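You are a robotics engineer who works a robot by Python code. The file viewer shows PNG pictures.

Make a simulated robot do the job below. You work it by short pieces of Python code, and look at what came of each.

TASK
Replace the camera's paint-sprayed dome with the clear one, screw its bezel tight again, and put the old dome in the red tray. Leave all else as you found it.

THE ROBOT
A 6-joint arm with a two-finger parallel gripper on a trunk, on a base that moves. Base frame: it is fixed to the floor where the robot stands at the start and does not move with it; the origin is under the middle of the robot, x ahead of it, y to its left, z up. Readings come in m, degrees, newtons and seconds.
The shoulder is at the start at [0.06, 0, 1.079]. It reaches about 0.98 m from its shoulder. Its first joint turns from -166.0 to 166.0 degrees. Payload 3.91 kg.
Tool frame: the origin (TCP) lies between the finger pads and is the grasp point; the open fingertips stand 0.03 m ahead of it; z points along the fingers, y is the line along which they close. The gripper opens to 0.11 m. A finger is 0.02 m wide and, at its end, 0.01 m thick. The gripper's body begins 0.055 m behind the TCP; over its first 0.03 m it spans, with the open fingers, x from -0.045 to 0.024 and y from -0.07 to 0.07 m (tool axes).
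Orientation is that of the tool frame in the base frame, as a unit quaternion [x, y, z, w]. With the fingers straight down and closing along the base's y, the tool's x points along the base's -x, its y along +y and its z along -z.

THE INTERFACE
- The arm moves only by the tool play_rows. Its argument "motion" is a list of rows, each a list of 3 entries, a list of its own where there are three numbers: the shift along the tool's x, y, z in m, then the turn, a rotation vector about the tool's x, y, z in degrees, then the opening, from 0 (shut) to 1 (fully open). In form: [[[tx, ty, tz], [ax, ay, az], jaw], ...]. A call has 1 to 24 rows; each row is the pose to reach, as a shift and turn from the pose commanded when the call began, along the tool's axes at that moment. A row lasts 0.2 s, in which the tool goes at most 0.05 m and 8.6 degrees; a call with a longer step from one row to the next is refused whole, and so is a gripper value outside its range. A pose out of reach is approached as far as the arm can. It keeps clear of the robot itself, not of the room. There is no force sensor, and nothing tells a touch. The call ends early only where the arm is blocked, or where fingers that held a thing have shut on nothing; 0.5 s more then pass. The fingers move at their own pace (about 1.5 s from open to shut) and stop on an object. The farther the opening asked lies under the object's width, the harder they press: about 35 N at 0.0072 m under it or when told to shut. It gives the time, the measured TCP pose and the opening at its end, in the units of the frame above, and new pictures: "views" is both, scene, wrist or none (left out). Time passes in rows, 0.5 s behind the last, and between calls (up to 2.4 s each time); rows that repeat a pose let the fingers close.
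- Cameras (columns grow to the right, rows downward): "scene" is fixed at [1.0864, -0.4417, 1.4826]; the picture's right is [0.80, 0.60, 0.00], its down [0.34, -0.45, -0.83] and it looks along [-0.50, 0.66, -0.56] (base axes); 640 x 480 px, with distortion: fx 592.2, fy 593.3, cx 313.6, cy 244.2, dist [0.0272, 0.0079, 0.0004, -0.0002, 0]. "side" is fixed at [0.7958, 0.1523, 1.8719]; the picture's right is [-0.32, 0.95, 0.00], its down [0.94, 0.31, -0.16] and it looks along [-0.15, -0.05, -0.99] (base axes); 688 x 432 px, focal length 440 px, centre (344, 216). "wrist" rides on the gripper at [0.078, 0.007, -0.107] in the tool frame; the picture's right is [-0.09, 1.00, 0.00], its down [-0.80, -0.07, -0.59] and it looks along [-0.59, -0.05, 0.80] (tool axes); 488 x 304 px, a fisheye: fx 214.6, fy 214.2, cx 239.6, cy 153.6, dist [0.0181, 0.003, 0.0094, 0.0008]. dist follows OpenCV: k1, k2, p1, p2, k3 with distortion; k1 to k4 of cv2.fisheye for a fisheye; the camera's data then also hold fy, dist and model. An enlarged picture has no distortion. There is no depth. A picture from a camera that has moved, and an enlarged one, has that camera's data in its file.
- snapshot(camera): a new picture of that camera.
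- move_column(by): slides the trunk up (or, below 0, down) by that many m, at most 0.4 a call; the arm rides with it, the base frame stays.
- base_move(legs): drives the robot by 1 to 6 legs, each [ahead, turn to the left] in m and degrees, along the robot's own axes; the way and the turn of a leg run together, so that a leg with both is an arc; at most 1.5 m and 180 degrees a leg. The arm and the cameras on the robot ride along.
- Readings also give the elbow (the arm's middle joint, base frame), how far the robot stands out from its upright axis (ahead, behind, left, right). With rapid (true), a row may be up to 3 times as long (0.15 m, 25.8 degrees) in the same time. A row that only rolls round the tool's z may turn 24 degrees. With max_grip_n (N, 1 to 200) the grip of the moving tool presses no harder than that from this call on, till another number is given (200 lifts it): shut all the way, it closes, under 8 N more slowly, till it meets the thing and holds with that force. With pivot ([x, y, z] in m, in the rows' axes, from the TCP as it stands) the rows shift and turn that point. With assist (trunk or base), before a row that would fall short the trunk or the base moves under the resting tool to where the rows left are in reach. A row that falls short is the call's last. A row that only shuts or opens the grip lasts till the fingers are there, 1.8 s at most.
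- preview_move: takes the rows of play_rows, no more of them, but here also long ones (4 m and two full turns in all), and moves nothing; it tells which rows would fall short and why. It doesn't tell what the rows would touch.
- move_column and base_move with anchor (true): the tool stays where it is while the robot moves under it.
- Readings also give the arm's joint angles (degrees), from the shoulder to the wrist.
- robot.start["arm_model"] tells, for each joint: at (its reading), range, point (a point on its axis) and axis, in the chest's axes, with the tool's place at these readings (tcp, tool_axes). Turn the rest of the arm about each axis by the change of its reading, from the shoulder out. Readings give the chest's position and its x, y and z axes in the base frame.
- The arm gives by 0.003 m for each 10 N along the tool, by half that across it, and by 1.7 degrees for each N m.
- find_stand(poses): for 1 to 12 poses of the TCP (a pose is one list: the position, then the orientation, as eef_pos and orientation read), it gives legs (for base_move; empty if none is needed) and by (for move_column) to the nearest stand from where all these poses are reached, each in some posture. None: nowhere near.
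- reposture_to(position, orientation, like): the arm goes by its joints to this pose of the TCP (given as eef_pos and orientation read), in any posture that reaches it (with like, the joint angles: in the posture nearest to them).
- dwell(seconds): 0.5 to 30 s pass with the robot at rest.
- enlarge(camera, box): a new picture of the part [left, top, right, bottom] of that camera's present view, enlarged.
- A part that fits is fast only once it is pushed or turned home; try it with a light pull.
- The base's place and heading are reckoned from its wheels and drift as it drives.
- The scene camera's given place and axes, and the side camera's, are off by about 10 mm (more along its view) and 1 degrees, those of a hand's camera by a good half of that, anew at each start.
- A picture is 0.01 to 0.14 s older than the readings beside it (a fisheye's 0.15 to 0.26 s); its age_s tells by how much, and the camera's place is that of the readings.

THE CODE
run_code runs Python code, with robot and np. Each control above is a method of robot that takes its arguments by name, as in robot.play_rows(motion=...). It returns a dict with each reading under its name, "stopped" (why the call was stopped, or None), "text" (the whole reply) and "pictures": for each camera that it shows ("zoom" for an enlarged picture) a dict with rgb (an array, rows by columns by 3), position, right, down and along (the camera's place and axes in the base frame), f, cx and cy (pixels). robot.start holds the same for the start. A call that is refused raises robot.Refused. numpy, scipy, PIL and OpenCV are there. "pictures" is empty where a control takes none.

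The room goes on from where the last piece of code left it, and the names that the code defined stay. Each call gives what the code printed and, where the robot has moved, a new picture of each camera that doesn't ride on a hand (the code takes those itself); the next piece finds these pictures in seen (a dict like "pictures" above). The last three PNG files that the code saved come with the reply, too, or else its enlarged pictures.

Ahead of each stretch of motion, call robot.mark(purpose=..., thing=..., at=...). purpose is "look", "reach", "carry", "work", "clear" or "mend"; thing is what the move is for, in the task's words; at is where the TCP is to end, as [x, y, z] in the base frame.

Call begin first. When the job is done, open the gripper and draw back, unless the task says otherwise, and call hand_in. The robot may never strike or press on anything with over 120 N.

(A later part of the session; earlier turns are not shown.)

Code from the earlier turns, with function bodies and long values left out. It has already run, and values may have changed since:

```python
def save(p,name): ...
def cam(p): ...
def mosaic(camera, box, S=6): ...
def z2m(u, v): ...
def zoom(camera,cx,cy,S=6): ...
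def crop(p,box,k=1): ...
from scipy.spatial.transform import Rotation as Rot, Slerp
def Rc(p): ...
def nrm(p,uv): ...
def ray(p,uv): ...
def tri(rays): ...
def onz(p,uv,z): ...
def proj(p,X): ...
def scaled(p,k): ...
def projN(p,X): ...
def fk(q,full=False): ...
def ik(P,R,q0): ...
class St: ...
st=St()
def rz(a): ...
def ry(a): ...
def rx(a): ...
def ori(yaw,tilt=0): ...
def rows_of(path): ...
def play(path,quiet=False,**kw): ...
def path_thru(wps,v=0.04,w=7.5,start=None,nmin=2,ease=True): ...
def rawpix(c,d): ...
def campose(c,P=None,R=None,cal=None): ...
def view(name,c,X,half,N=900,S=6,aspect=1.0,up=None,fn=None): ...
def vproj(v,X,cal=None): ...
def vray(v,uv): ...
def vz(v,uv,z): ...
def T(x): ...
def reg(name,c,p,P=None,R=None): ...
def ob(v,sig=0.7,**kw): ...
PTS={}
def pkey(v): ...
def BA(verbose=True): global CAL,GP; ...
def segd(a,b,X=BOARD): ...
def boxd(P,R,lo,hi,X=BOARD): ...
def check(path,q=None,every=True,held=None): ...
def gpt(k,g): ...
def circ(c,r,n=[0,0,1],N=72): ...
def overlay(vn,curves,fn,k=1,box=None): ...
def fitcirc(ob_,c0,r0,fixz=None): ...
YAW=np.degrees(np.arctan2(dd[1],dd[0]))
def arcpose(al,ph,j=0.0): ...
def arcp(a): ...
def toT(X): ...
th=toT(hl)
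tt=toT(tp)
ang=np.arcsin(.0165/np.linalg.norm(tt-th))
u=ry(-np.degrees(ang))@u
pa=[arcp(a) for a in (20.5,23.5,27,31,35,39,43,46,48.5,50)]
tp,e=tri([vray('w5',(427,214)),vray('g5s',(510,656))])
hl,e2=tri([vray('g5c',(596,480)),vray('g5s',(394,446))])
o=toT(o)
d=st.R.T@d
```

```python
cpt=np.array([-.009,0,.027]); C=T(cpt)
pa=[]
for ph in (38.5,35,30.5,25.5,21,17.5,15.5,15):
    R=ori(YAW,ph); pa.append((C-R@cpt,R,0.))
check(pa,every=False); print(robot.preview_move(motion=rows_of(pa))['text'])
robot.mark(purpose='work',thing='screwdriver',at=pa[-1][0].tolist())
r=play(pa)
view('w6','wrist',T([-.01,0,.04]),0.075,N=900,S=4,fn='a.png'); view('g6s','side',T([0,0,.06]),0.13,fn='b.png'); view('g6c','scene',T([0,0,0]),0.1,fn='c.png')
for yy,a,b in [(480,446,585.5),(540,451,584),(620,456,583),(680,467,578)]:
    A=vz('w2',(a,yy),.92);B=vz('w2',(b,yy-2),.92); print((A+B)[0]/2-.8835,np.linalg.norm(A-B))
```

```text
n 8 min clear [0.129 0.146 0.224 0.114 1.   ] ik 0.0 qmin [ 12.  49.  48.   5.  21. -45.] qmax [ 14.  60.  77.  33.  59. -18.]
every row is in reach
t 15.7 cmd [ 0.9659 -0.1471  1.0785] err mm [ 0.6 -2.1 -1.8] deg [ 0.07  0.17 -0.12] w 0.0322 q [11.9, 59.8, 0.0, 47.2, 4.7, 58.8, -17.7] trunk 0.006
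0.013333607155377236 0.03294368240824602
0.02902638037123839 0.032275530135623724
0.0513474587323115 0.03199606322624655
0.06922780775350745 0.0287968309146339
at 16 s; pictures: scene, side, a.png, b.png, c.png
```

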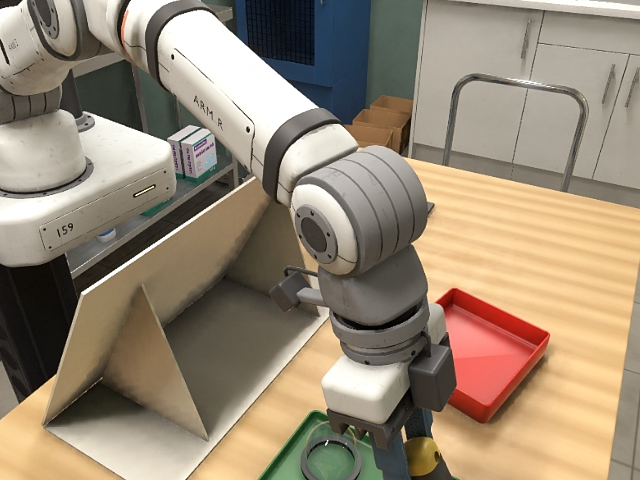

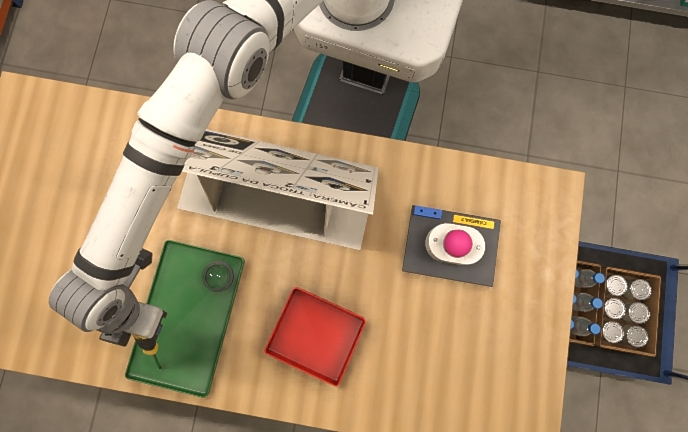

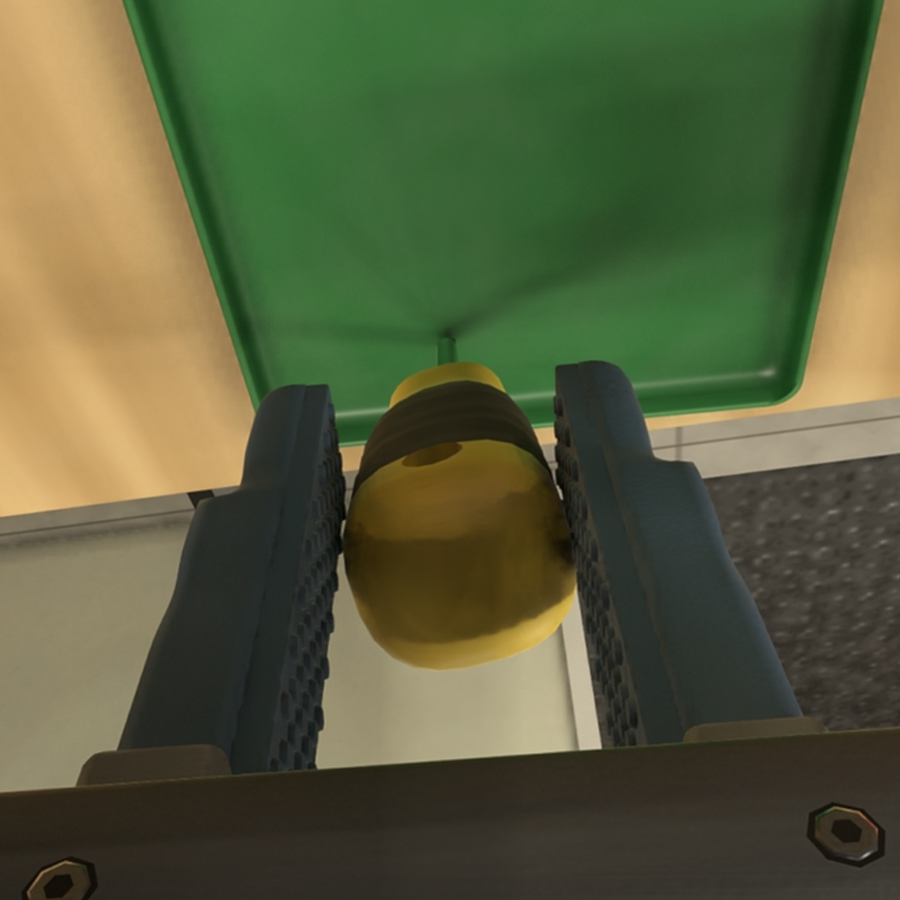

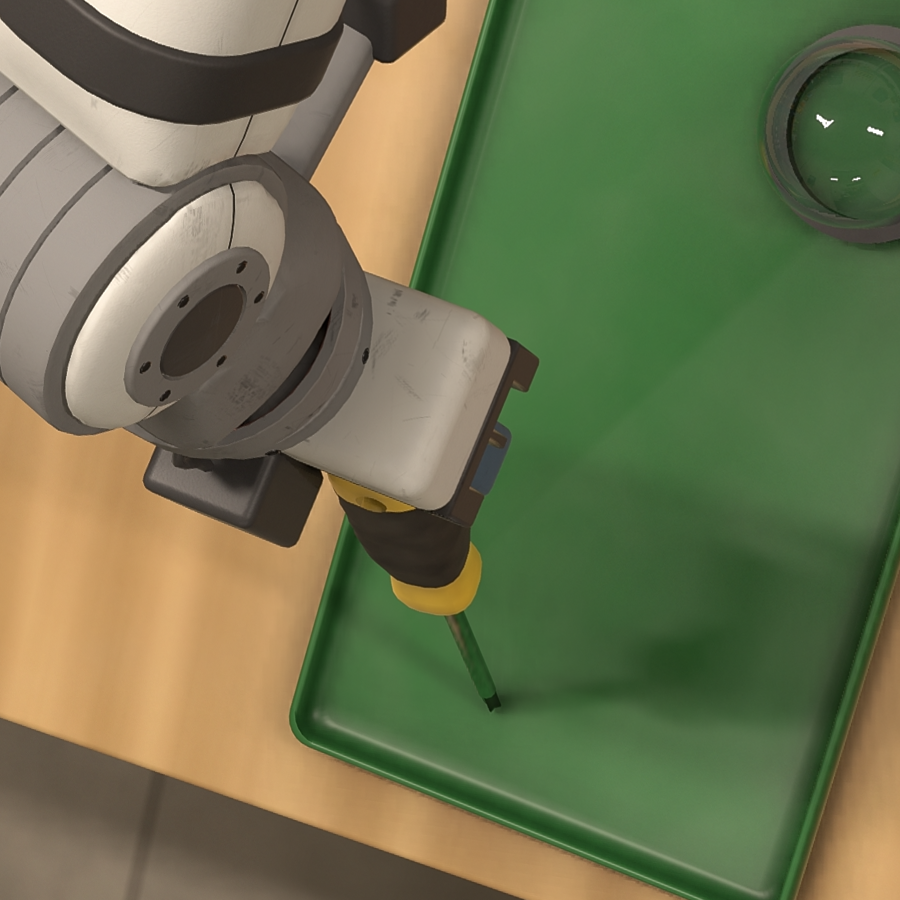

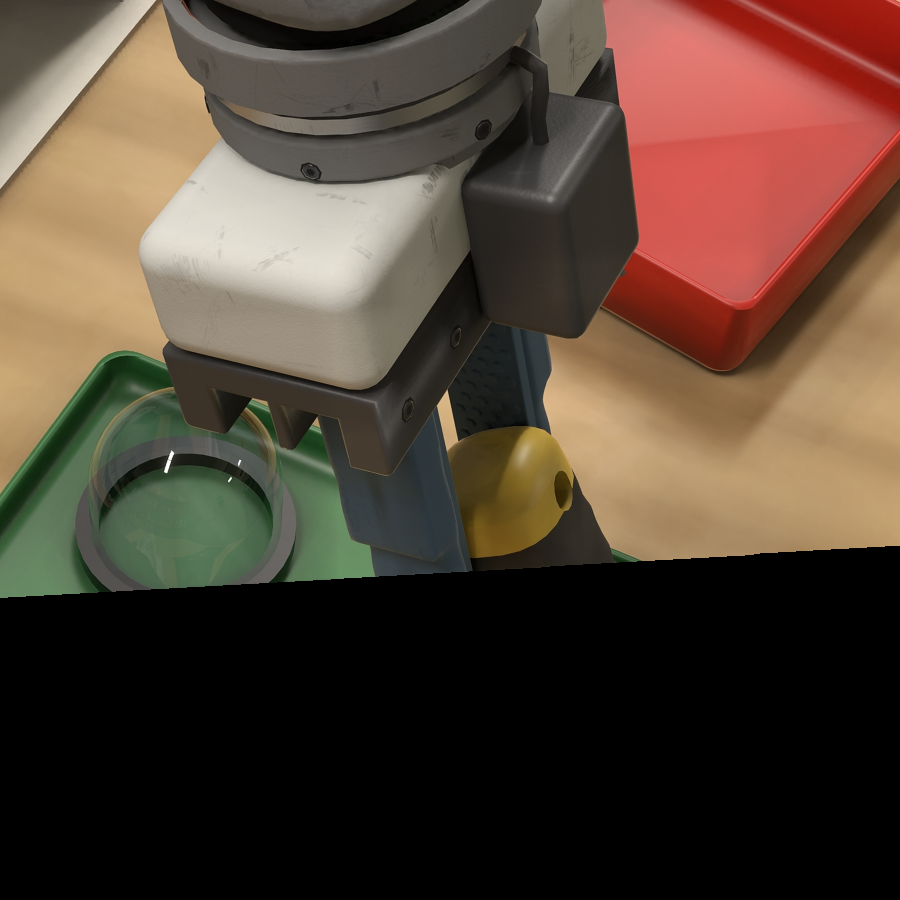

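```python
def sdstate(tp,hl):
    th=toT(hl); tt=toT(tp); th[1]-=.003
    u=(tt-th); L=np.linalg.norm(u); u/=L; u=ry(-np.degrees(np.arcsin(.0152/L)))@u
    ap=tt-u*np.sqrt(L**2-.0152**2)
    print('tip',tp,'tool',tt,'axis at hole',ap,'dir',u,'rel ang',np.degrees(np.arctan2(u[0],u[2])),'L',np.sqrt(L**2-.0152**2),'elev',-np.degrees(np.arcsin((st.R@u)[2])))
    return ap,u
tp=vz('g6s',(493,712),.9036); hl,e2=tri([vray('g6c',(564,491)),vray('g6s',(371,504))]); print(hl,e2)
ap,u=sdstate(tp,hl)
```

```text
[ 0.992  -0.1418  1.0766] [0.0002, 0.0002]
tip [ 1.0815 -0.1412  0.9036] tool [-0.0665 -0.002   0.1989] axis at hole [-0.0104  0.0005  0.0131] dir [-0.2889 -0.0129  0.9573] rel ang -16.794841959251702 L 0.19412069879630792 elev 58.197431169003174
at 16 s; pictures: none, as the robot has not moved
```

```python
uw=st.R@np.array([u[0],0,u[2]])
pa=[(st.P+uw*s,st.R,0.) for s in (.003,.009,.016,.023,.03,.034,.035)]
check(pa,every=False); print(robot.preview_move(motion=rows_of(pa))['text'])
robot.mark(purpose='work',thing='screwdriver',at=pa[-1][0].tolist())
r=play(pa)
view('w7','wrist',T([-.01,0,.02]),0.075,N=900,S=4,fn='a.png'); view('g7s','side',T([0,0,.06]),0.13,fn='b.png'); view('g7c','scene',T([0,0,-.03]),0.1,fn='c.png')
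```

```text
n 7 min clear [0.14  0.236 0.183 0.139 1.   ] ik 0.0 qmin [ 12.  60.  40.   5.  59. -18.] qmax [ 12.  66.  47.   5.  60. -17.]
every row is in reach
t 17.4 cmd [ 0.9843 -0.1459  1.0488] err mm [-0.1 -0.7 -0.8] deg [ 0.07  0.17 -0.12] w 0.0322 q [11.6, 65.6, 0.0, 40.1, 4.5, 60.0, -17.3] trunk 0.006
at 18 s; pictures: scene, side, a.png, b.png, c.png
```

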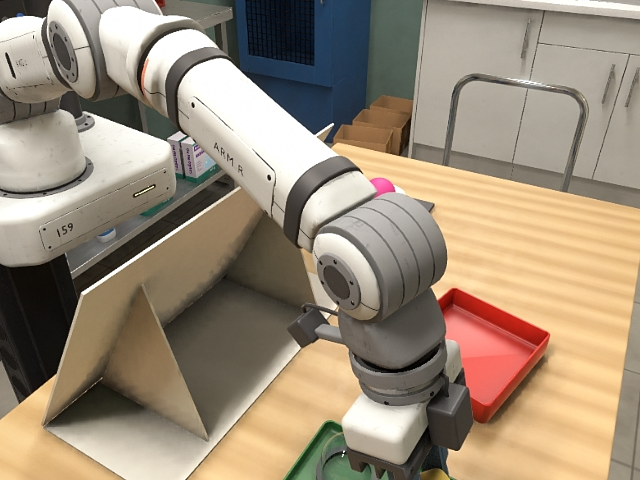

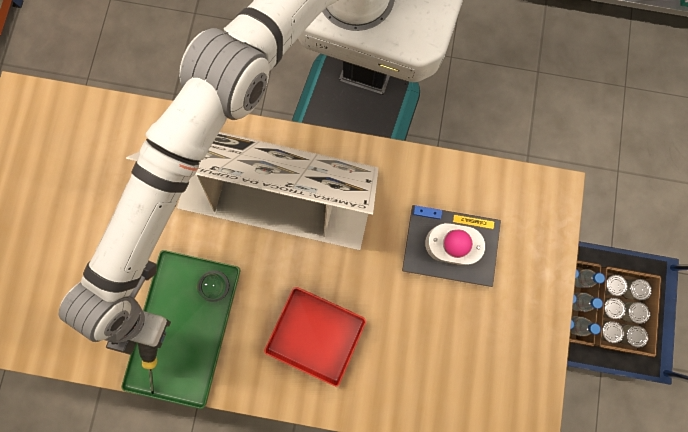

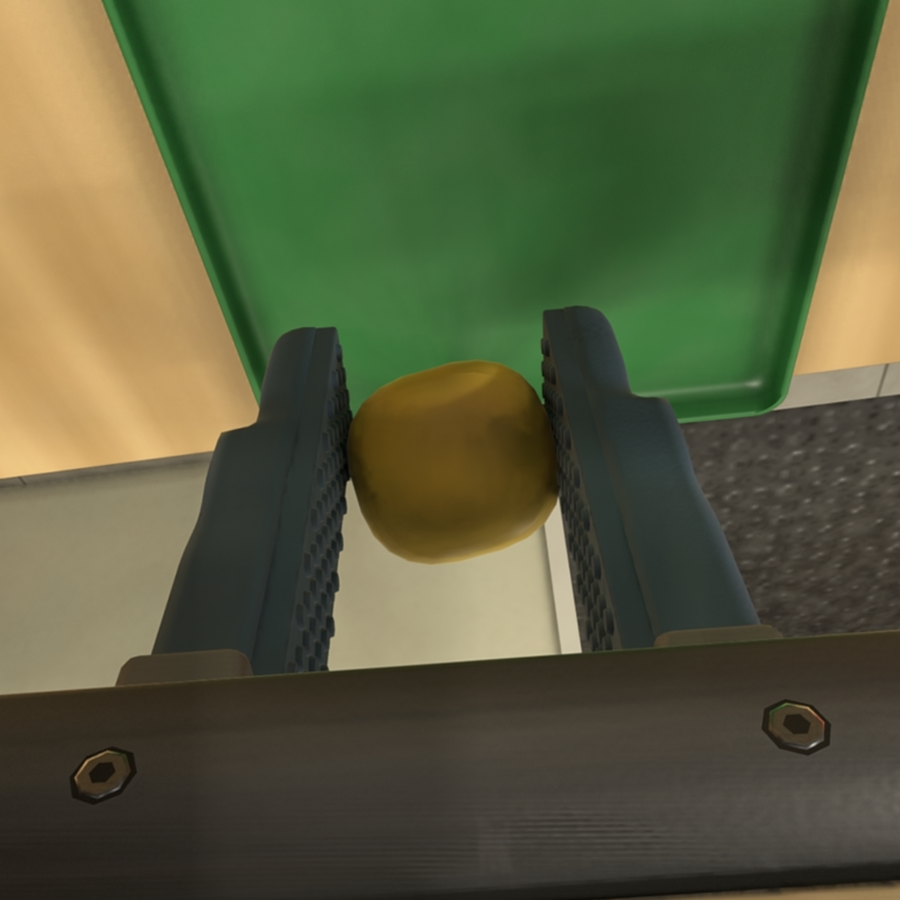

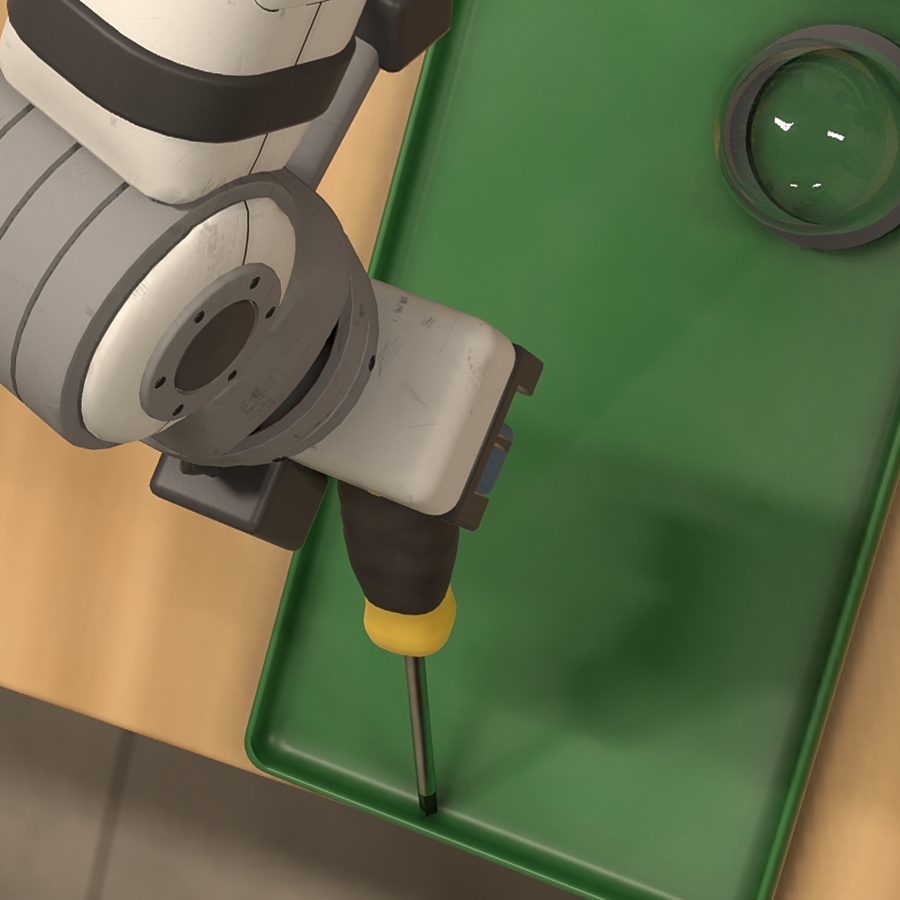

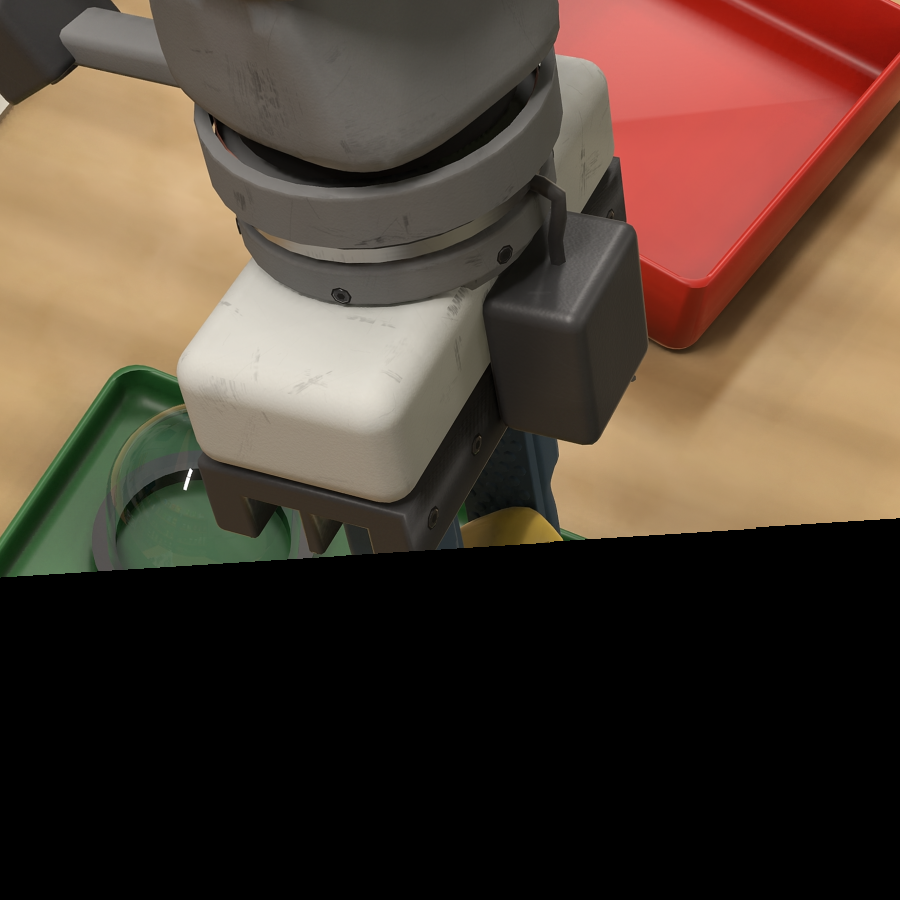

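```python
tp=vz('g7s',(430,816),.9045); tt=toT(tp); print(tp,tt)
piv=np.array([-.0125,0,.023]); u=tt-piv; print(np.linalg.norm(u)); u/=np.linalg.norm(u); rel=np.degrees(np.arctan2(u[0],u[2])); print(u,rel)
print('tray corner then/now',vz('g6s',(293,728),.917),vz('g7s',(247,755),.917)); 
for k in ('screwA','screwB','h1','h2','bd_topL','bd_topR'): print(k,PTS[k])
A=PTS['screwA'].copy()
def tippose(X,R,tt_=None,j=0.): return (np.array(X)-R@(tt if tt_ is None else tt_),R,j)
p3=path_thru([tippose([1.09,-.135,.95],ori(5,8)),tippose([.96,.0,1.02],ori(12,-14)),tippose([.81,.22,1.03],ori(24,rel)),tippose([.69,.30,1.01],ori(30,rel)),tippose(A+[0,0,.02],ori(30,rel))],v=.035,w=6)
q=check(p3,held=(piv,tt)); print(robot.preview_move(motion=rows_of(p3[:24]))['text'])
```

```text
[ 1.1324 -0.1363  0.9045] [-0.106  -0.0007  0.1778]
0.18083732482782994
[-0.5172 -0.0037  0.8559] -31.144615367963844
tray corner then/now [ 1.1134 -0.1998  0.917 ] [ 1.1381 -0.1976  0.917 ]
screwA [0.6393 0.3247 0.9548]
screwB [0.6252 0.4158 0.9542]
h1 [0.5833 0.2818 0.9234]
h2 [0.5787 0.3116 0.9233]
bd_topL [0.6659 0.1772 1.1641]
bd_topR [ 0.7078 -0.2407  1.1642]
[ 0.98  -0.146  1.061] [ 12.  65.  39.   4.  63. -17.] fore,wrist,upper,hand,held,ik [0.147 0.248 0.187 0.154 0.296 0.   ]
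[ 0.971 -0.146  1.087] [ 11.  64.  37.   3.  69. -17.] fore,wrist,upper,hand,held,ik [0.163 0.252 0.193 0.152 0.293 0.   ]
[ 0.957 -0.145  1.118] [ 11.  64.  32.   2.  78. -17.] fore,wrist,upper,hand,held,ik [0.177 0.252 0.194 0.152 0.284 0.   ]
[ 0.945 -0.131  1.147] [ 10.  65.  25.   0.  88. -17.] fore,wrist,upper,hand,held,ik [0.183 0.254 0.186 0.156 0.266 0.   ]
[ 0.935 -0.108  1.17 ] [  8.  68.  16.  -1.  98. -16.] fore,wrist,upper,hand,held,ik [0.177 0.26  0.166 0.167 0.254 0.   ]
[ 0.926 -0.081  1.189] [  6.  69.  11.  -2. 104. -15.] fore,wrist,upper,hand,held,ik [0.175 0.266 0.158 0.181 0.245 0.014]
[ 0.916 -0.052  1.205] [  4.  67.  11.  -2. 108. -14.] fore,wrist,upper,hand,held,ik [0.184 0.272 0.163 0.194 0.237 0.03 ]
[ 0.905 -0.022  1.216] [  1.  67.  11.  -3. 112. -13.] fore,wrist,upper,hand,held,ik [0.188 0.275 0.166 0.202 0.228 0.045]
[0.893 0.01  1.221] [ -2.  67.  11.  -4. 116. -13.] fore,wrist,upper,hand,held,ik [0.19  0.273 0.167 0.192 0.219 0.042]
[0.882 0.042 1.226] [ -5.  66.  11.  -4. 119. -12.] fore,wrist,upper,hand,held,ik [0.191 0.271 0.167 0.184 0.211 0.039]
[0.872 0.075 1.229] [ -7.  66.  11.  -4. 121. -10.] fore,wrist,upper,hand,held,ik [0.192 0.27  0.168 0.177 0.204 0.042]
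[0.862 0.107 1.232] [-10.  66.  11.  -4. 123.  -9.] fore,wrist,upper,hand,held,ik [0.192 0.267 0.168 0.17  0.196 0.05 ]
[0.851 0.14  1.234] [-13.  66.  11.  -4. 125.  -8.] fore,wrist,upper,hand,held,ik [0.192 0.264 0.169 0.163 0.188 0.06 ]
[0.839 0.171 1.236] [-16.  67.  11.  -3. 127.  -7.] fore,wrist,upper,hand,held,ik [0.192 0.259 0.17  0.154 0.177 0.069]
[0.824 0.202 1.237] [-19.  67.  11.  -3. 129.  -5.] fore,wrist,upper,hand,held,ik [0.191 0.252 0.171 0.143 0.163 0.074]
[0.803 0.23  1.237] [-21.  67.  11.  -2. 131.  -4.] fore,wrist,upper,hand,held,ik [0.19  0.245 0.172 0.135 0.149 0.054]
[0.777 0.252 1.234] [-24.  72.   2.  -2. 138.  -3.] fore,wrist,upper,hand,held,ik [0.166 0.233 0.147 0.121 0.137 0.   ]
[0.749 0.27  1.23 ] [-26.  80. -16.  -1. 147.  -2.] fore,wrist,upper,hand,held,ik [0.127 0.222 0.113 0.109 0.128 0.   ]
[0.719 0.286 1.224] [-29.  85. -26.   0. 152.   0.] fore,wrist,upper,hand,held,ik [0.116 0.213 0.104 0.104 0.126 0.   ]
[0.69  0.302 1.217] [-31.  89. -34.   2. 156.   3.] fore,wrist,upper,hand,held,ik [0.119 0.209 0.104 0.108 0.132 0.   ]
[0.663 0.316 1.201] [-34.  93. -41.   5. 159.   8.] fore,wrist,upper,hand,held,ik [0.125 0.204 0.106 0.12  0.144 0.   ]
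[0.646 0.323 1.187] [-35.  96. -45.   8. 160.  11.] fore,wrist,upper,hand,held,ik [0.127 0.201 0.107 0.119 0.152 0.   ]
[0.64  0.326 1.182] [-35.  97. -47.   8. 160.  13.] fore,wrist,upper,hand,held,ik [0.128 0.2   0.108 0.117 0.156 0.   ]
n 23 min clear [0.116 0.2   0.104 0.104 0.126] ik 0.0738 qmin [-35.  64. -47.  -4.  63. -17.] qmax [ 12.  97.  39.   8. 160.  13.]
would fall short: row 6, 7, 8, 9, 10, 11, 12, 13, 14, 15, 16, 17, 18 (row 6: the arm is stretched; short by 0.026 m and 3.0 degrees; another posture of the arm reaches the last pose; with assist the robot looks for a place from which the rows are in reach)
at 18 s; pictures: scene, side
```

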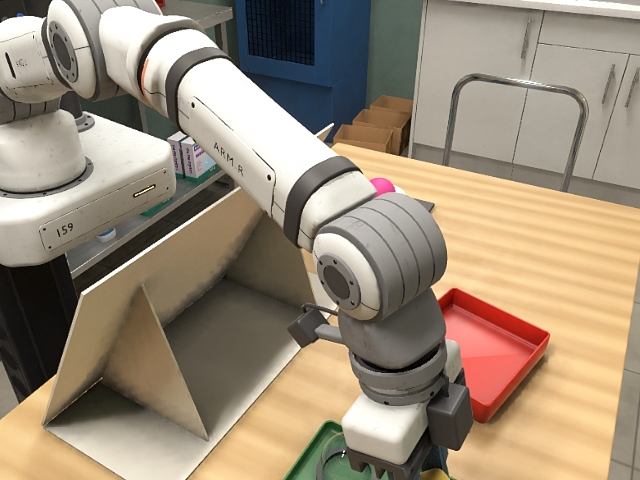

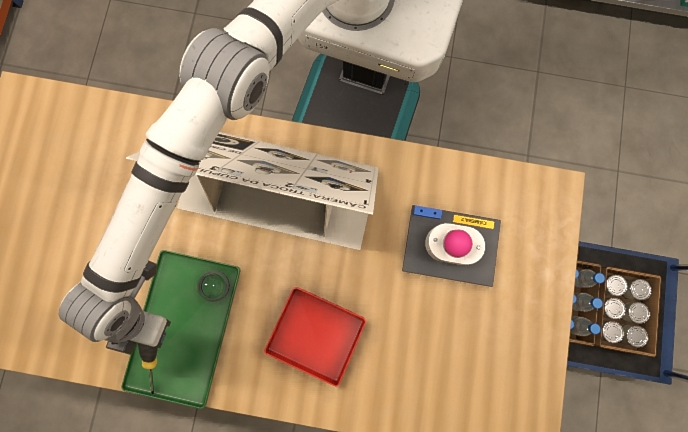

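```python
YA=176
Pend=tippose(A+[0,0,.02],ori(YA,rel))
p3=path_thru([([.955,-.14,1.12],ori(8,8),0.),([.88,.02,1.19],ori(50,0),0.),([.78,.19,1.225],ori(100,-16),0.),tippose([.67,.29,1.025],ori(150,rel+2)),Pend],v=.035,w=7.5)
q=check(p3,held=(piv,tt)); print(robot.preview_move(motion=rows_of(p3[1::2]))['text'])
print(np.array([P+R@tt for P,R,j in p3]))
```

```text
[ 0.98  -0.146  1.061] [ 12.  65.  40.   4.  62. -18.] fore,wrist,upper,hand,held,ik [0.148 0.247 0.188 0.153 0.297 0.   ]
[ 0.971 -0.144  1.087] [ 11.  63.  38.   4.  67. -18.] fore,wrist,upper,hand,held,ik [0.165 0.25  0.199 0.15  0.294 0.   ]
[ 0.957 -0.14   1.118] [ 11.  62.  37.   3.  74. -20.] fore,wrist,upper,hand,held,ik [0.184 0.249 0.21  0.148 0.284 0.   ]
[ 0.943 -0.13   1.136] [ 11.  58.  40.   3.  75. -26.] fore,wrist,upper,hand,held,ik [0.203 0.243 0.23  0.14  0.268 0.   ]
[ 0.93  -0.107  1.151] [  9.  55.  44.   2.  76. -31.] fore,wrist,upper,hand,held,ik [0.22  0.239 0.252 0.137 0.254 0.   ]
[ 0.918 -0.077  1.163] [  7.  52.  48.   2.  76. -36.] fore,wrist,upper,hand,held,ik [0.234 0.237 0.271 0.138 0.242 0.   ]
[ 0.907 -0.046  1.173] [  4.  50.  51.   1.  77. -39.] fore,wrist,upper,hand,held,ik [0.245 0.234 0.287 0.141 0.232 0.   ]
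[ 0.895 -0.015  1.181] [  1.  47.  54.   1.  77. -43.] fore,wrist,upper,hand,held,ik [0.253 0.232 0.299 0.145 0.222 0.   ]
[0.883 0.015 1.189] [ -1.  46.  56.   0.  78. -47.] fore,wrist,upper,hand,held,ik [0.261 0.229 0.311 0.145 0.21  0.   ]
[0.869 0.041 1.196] [ -4.  44.  59.  -2.  78. -51.] fore,wrist,upper,hand,held,ik [0.268 0.224 0.323 0.137 0.198 0.   ]
[0.855 0.067 1.202] [ -7.  42.  61.  -4.  78. -55.] fore,wrist,upper,hand,held,ik [0.273 0.219 0.335 0.131 0.186 0.   ]
[0.842 0.093 1.208] [-10.  40.  64.  -6.  78. -58.] fore,wrist,upper,hand,held,ik [0.277 0.214 0.345 0.127 0.174 0.   ]
[0.828 0.118 1.214] [-13.  38.  66.  -9.  78. -61.] fore,wrist,upper,hand,held,ik [0.279 0.208 0.355 0.125 0.162 0.   ]
[0.813 0.142 1.218] [-17.  37.  68. -11.  78. -65.] fore,wrist,upper,hand,held,ik [0.28  0.201 0.364 0.121 0.149 0.   ]
[0.799 0.164 1.222] [-20.  36.  69. -13.  78. -68.] fore,wrist,upper,hand,held,ik [0.28  0.194 0.372 0.117 0.136 0.   ]
[0.785 0.184 1.224] [-22.  34.  72. -15.  78. -72.] fore,wrist,upper,hand,held,ik [0.28  0.188 0.381 0.108 0.122 0.   ]
[0.77  0.201 1.226] [-25.  32.  75. -18.  76. -75.] fore,wrist,upper,hand,held,ik [0.28  0.182 0.393 0.097 0.111 0.   ]
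[0.755 0.217 1.228] [-28.  30.  79. -20.  73. -78.] fore,wrist,upper,hand,held,ik [0.281 0.179 0.406 0.09  0.104 0.   ]
[0.739 0.232 1.229] [-30.  28.  83. -22.  70. -80.] fore,wrist,upper,hand,held,ik [0.282 0.178 0.418 0.085 0.099 0.   ]
[0.723 0.245 1.23 ] [-33.  25.  87. -25.  67. -83.] fore,wrist,upper,hand,held,ik [0.285 0.18  0.42  0.083 0.098 0.   ]
[0.707 0.258 1.231] [-36.  23.  90. -27.  64. -86.] fore,wrist,upper,hand,held,ik [0.289 0.184 0.42  0.085 0.1   0.   ]
[0.693 0.27  1.232] [-38.  21.  94. -30.  61. -89.] fore,wrist,upper,hand,held,ik [0.294 0.189 0.42  0.09  0.105 0.   ]
[0.679 0.282 1.232] [-40.  20.  97. -32.  59. -91.] fore,wrist,upper,hand,held,ik [0.301 0.196 0.42  0.098 0.113 0.   ]
[0.667 0.294 1.229] [-42.  18. 100. -34.  55. -95.] fore,wrist,upper,hand,held,ik [0.304 0.202 0.42  0.107 0.123 0.   ]
[0.657 0.305 1.218] [-43.  17. 103. -35.  50. -98.] fore,wrist,upper,hand,held,ik [0.299 0.201 0.42  0.115 0.134 0.   ]
[0.646 0.315 1.2  ] [ -44.   17.  107.  -37.   44. -101.] fore,wrist,upper,hand,held,ik [0.29  0.197 0.42  0.119 0.145 0.   ]
[0.64  0.322 1.187] [ -45.   17.  110.  -39.   40. -102.] fore,wrist,upper,hand,held,ik [0.283 0.195 0.42  0.113 0.152 0.   ]
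[0.638 0.324 1.182] [ -45.   17.  110.  -39.   38. -103.] fore,wrist,upper,hand,held,ik [0.281 0.194 0.42  0.111 0.154 0.   ]
n 28 min clear [0.148 0.178 0.188 0.083 0.098] ik 0.0 qmin [ -45.   17.   37.  -39.   38. -103.] qmax [ 12.  65. 110.   4.  78. -18.]
every row is in reach
[[ 1.1257 -0.135   0.9137]
 [ 1.1101 -0.131   0.9344]
 [ 1.0862 -0.1235  0.9572]
 [ 1.0658 -0.0995  0.9719]
 [ 1.0449 -0.0634  0.9839]
 [ 1.0235 -0.0226  0.9931]
 [ 1.0024  0.0176  1.0002]
 [ 0.9797  0.057   1.0061]
 [ 0.9538  0.0945  1.0113]
 [ 0.9282  0.1224  1.0147]
 [ 0.9028  0.1479  1.0176]
 [ 0.8773  0.1716  1.0201]
 [ 0.852   0.1931  1.0221]
 [ 0.827   0.2118  1.0237]
 [ 0.8026  0.2274  1.0246]
 [ 0.779   0.2392  1.025 ]
 [ 0.7599  0.2491  1.0249]
 [ 0.7429  0.2579  1.025 ]
 [ 0.7264  0.2653  1.0251]
 [ 0.7107  0.2717  1.0251]
 [ 0.6964  0.2774  1.0252]
 [ 0.6837  0.2828  1.0252]
 [ 0.6732  0.288   1.0251]
 [ 0.6635  0.2966  1.0225]
 [ 0.6543  0.3067  1.0106]
 [ 0.646   0.3162  0.9928]
 [ 0.6411  0.3225  0.9797]
 [ 0.6393  0.3247  0.9748]]
at 18 s; pictures: scene, side
```

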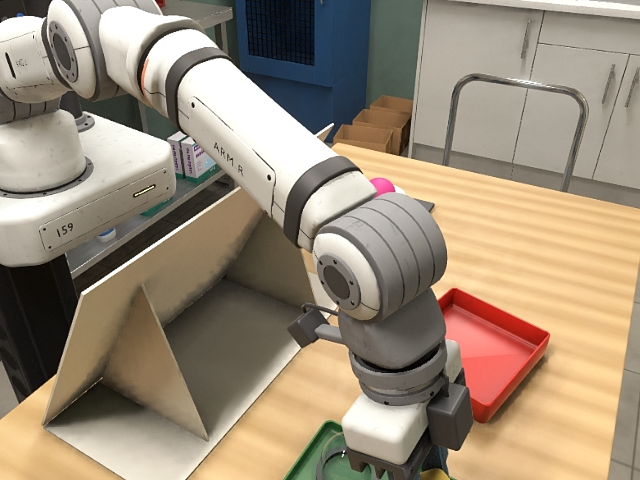

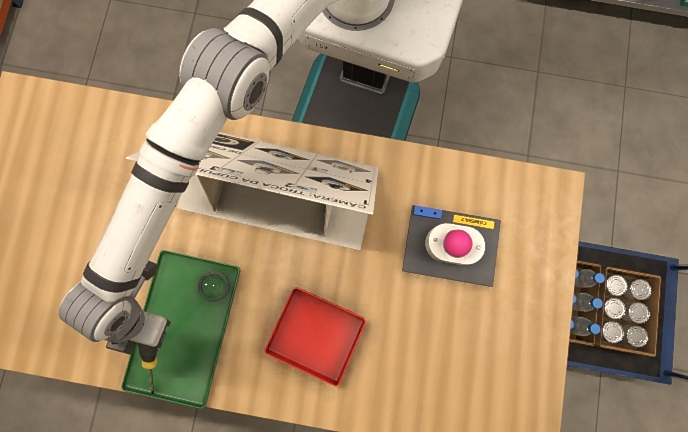

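```python
robot.mark(purpose='carry',thing='screwdriver',at=Pend[0].tolist())
r=play([(st.P,st.R,0.)],max_grip_n=14)
view('w8','wrist',T([-.01,0,.02]),0.075,N=900,S=4,fn='a.png'); view('g8s','side',T([0,0,.06]),0.13,fn='b.png')
```

```text
t 18.0 cmd [ 0.9843 -0.1459  1.0488] err mm [ 0.1 -0.7 -1.1] deg [ 0.07  0.17 -0.12] w 0.0316 q [11.6, 65.7, 0.0, 40.0, 4.6, 60.1, -17.3] trunk 0.006
at 18 s; pictures: scene, side, a.png, b.png
```

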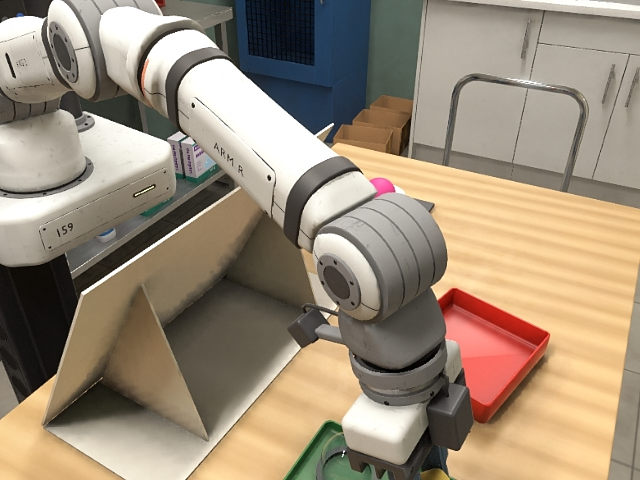

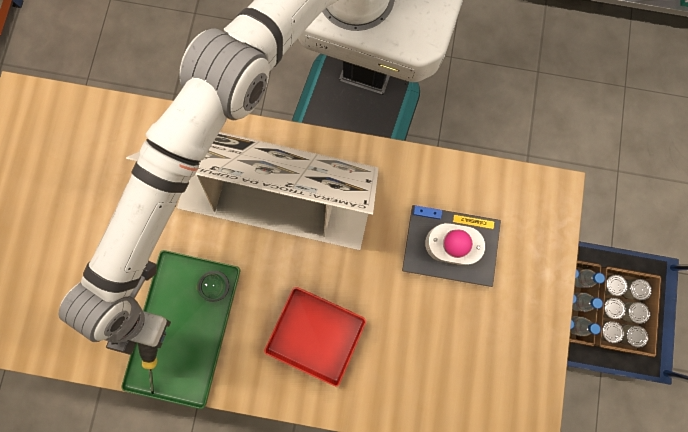

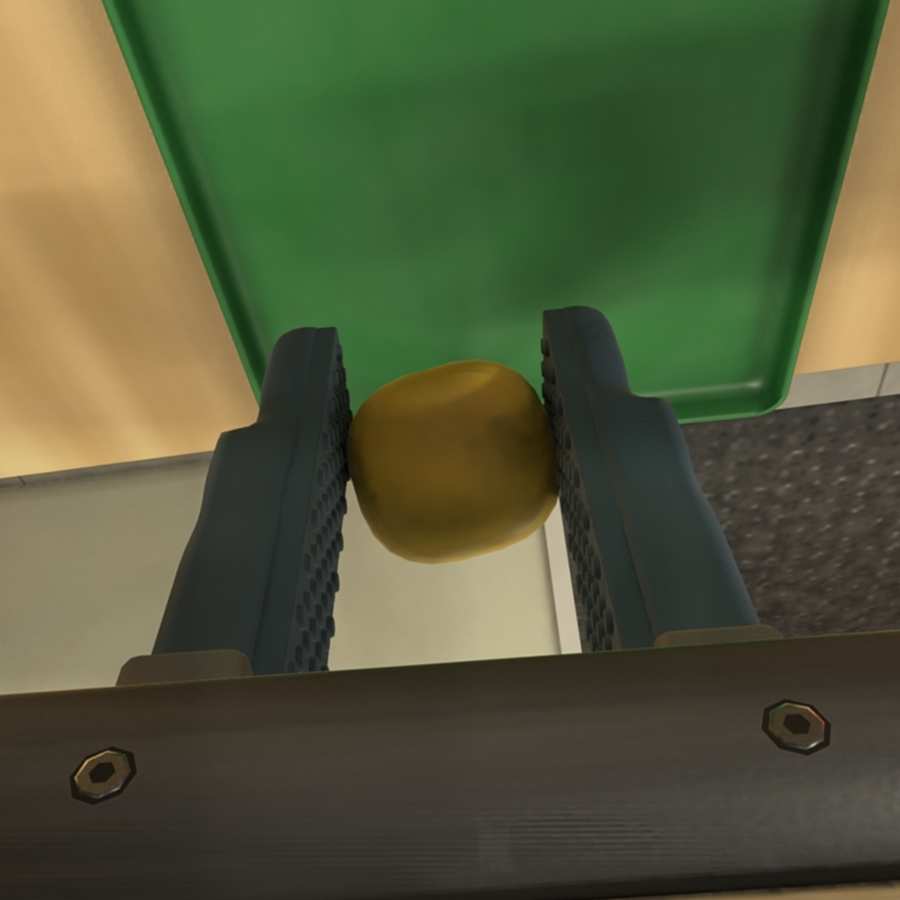

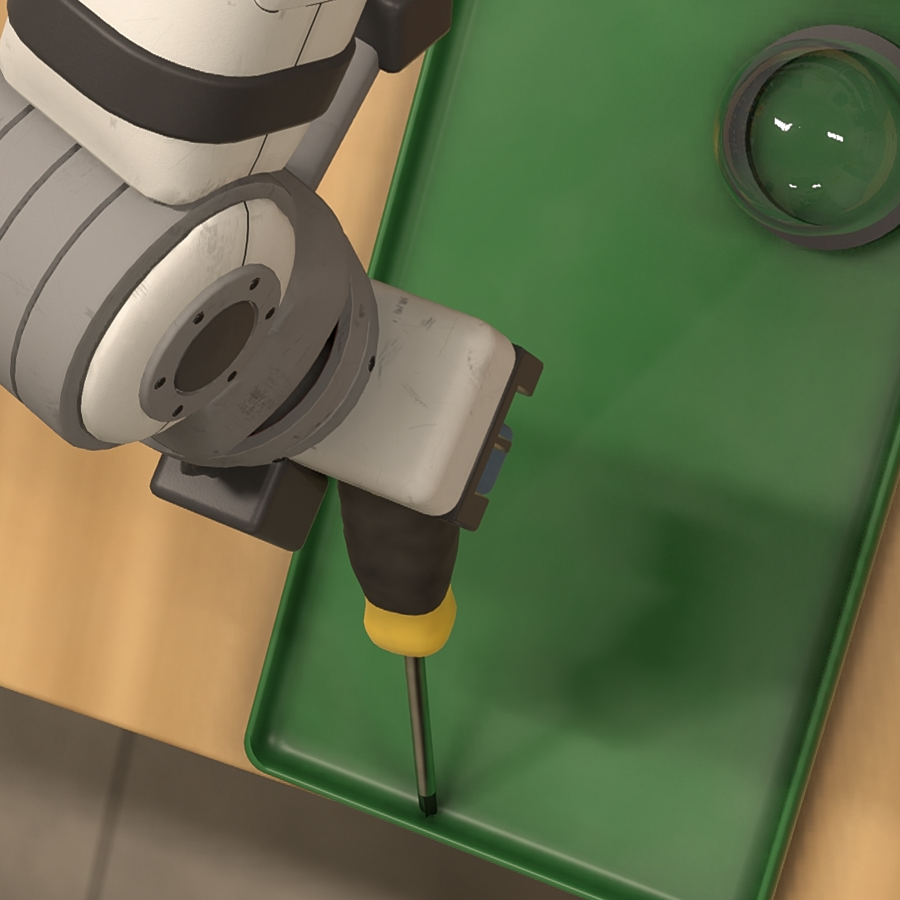

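```python
Pend=tippose(A+[0.002,-0.004,.025],ori(YA,rel))
p3=path_thru([([.955,-.14,1.12],ori(8,8),0.),([.88,.02,1.19],ori(50,0),0.),([.78,.19,1.225],ori(100,-16),0.),tippose([.67,.29,1.025],ori(150,rel+2)),Pend],v=.042,w=8.4)
print(len(p3))
robot.mark(purpose='carry',thing='screwdriver',at=Pend[0].tolist())
r=play(p3)
view('g9c','scene',A+[0,0,.13],0.19,N=1100,up=[0,0,1],fn='a.png'); view('g9s','side',A+[0,0,.12],0.12,N=1000,fn='b.png'); view('w9','wrist',T([-.01,0,.02]),0.075,N=900,S=4,fn='c.png')
```

```text
25
t 21.3 cmd [0.8026 0.1591 1.221 ] err mm [ 0.6 -0.9 -2.1] deg [ 0.16  0.04 -0.02] w 0.031 q [-18.8, 36.0, 0.0, 69.0, -12.4, 78.5, -67.3] trunk 0.006
t 23.3 cmd [0.6401 0.3202 1.1868] err mm [ 78.1 -70.1  42.2] deg [  4.87   6.32 -47.7 ] w 0.0 q [-34.0, 24.9, 0.0, 87.9, -25.7, 66.3, -83.8] trunk 0.006
t: 23.3
eef_pos: [0.7182, 0.2501, 1.229]
orientation: [0.879, -0.43, 0.188, 0.079]
width: 0.0
joint angles: [-34.0, 24.9, 0.0, 87.9, -25.7, 66.3, -83.8]
elbow: [0.3699, 0.113, 1.5263]
joints allow a turn about the tool's z of: [250.0, -80.0]
trunk travel left (down, up): [-0.604, 0.006]
robot x, y, heading: [0.141, -0.0, -0.0]
stands out: [0.62, 0.26, 0.376, 0.263]
chest position: [0.141, 0.0007, 1.178]
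chest axes: [[1.0, -0.0021, 0.0], [0.0021, 1.0, -0.0001], [0.0, 0.0001, 1.0]]
stopped in row 6: the held thing left the tool; the commanded pose is now the measured one
Traceback (most recent call last):
  File "code28", line 5, in <module>
    r=play(p3)
  File "code9", line 39, in play
    print(r['text']); raise RuntimeError('stopped: '+str(r['stopped']))
                      ^^^^^^^^^^^^^^^^^^^^^^^^^^^^^^^^^^^^^^^^^^^^^^^^^
RuntimeError: stopped: stopped in row 6: the held thing left the tool; the commanded pose is now the measured one
at 23 s; pictures: scene, side
```

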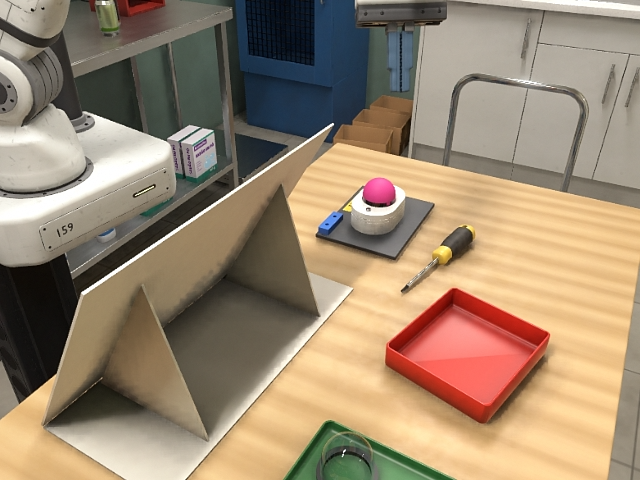

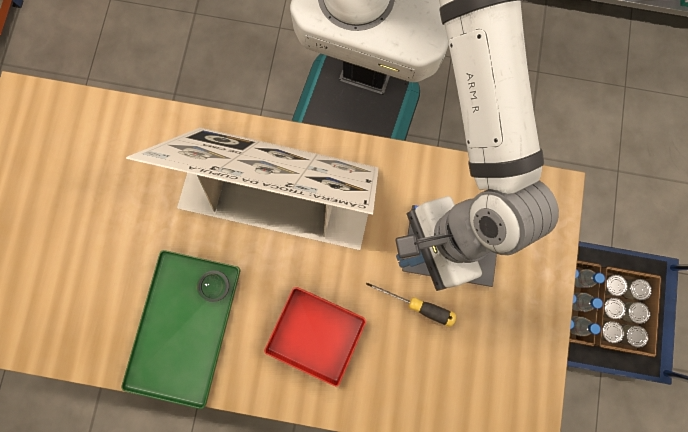

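```python
print([ (np.round((fk(l[2]['joint angles'])[0]-l[0])*1e3,1),np.round(np.degrees(Rot.from_matrix(fk(l[2]['joint angles'])[1]@l[1].T).as_rotvec()),2)) for l in st.log[:-1]])
st.P,st.R=fk(st.q); st.j=0.; print(st.P,st.r['eef_pos']); n_ep=len(st.log)
view('g9c','scene',[.72,.30,.92],0.17,N=1400,aspect=.7,fn='a.png'); view('g9s','side',[.78,.29,.92],0.13,N=1000,fn='b.png'); view('w9','wrist',[.72,.32,.92],0.21,N=1300,S=5,fn='c.png')
```

```text
[(array([ 0.2, -0.5, -0.1]), array([-0.15,  0.04,  0.08])), (array([-0.5, -0.7,  1. ]), array([-0.15,  0.05, -0.13])), (array([-0.5, -0.4,  0.3]), array([-0.06,  0.13, -0.08])), (array([-0.5, -0.3, -0.8]), array([ 0.01,  0.15, -0.07])), (array([ 0.2, -0.8, -0.7]), array([-0.15, -0.25, -0.  ])), (array([ 0.3,  0.2, -1.1]), array([ 0.02,  0.16, -0.08])), (array([-0.7, -0.9, -0.8]), array([-0.06,  0.1 , -0.02])), (array([-0.8, -0.5, -1.5]), array([ 0.06,  0.18, -0.04])), (array([-0.4,  0.2,  0.1]), array([0.06, 0.08, 0.06]))]
[0.7171 0.2505 1.2295] [0.7182, 0.2501, 1.229]
at 23 s; pictures: a.png, b.png, c.png
```

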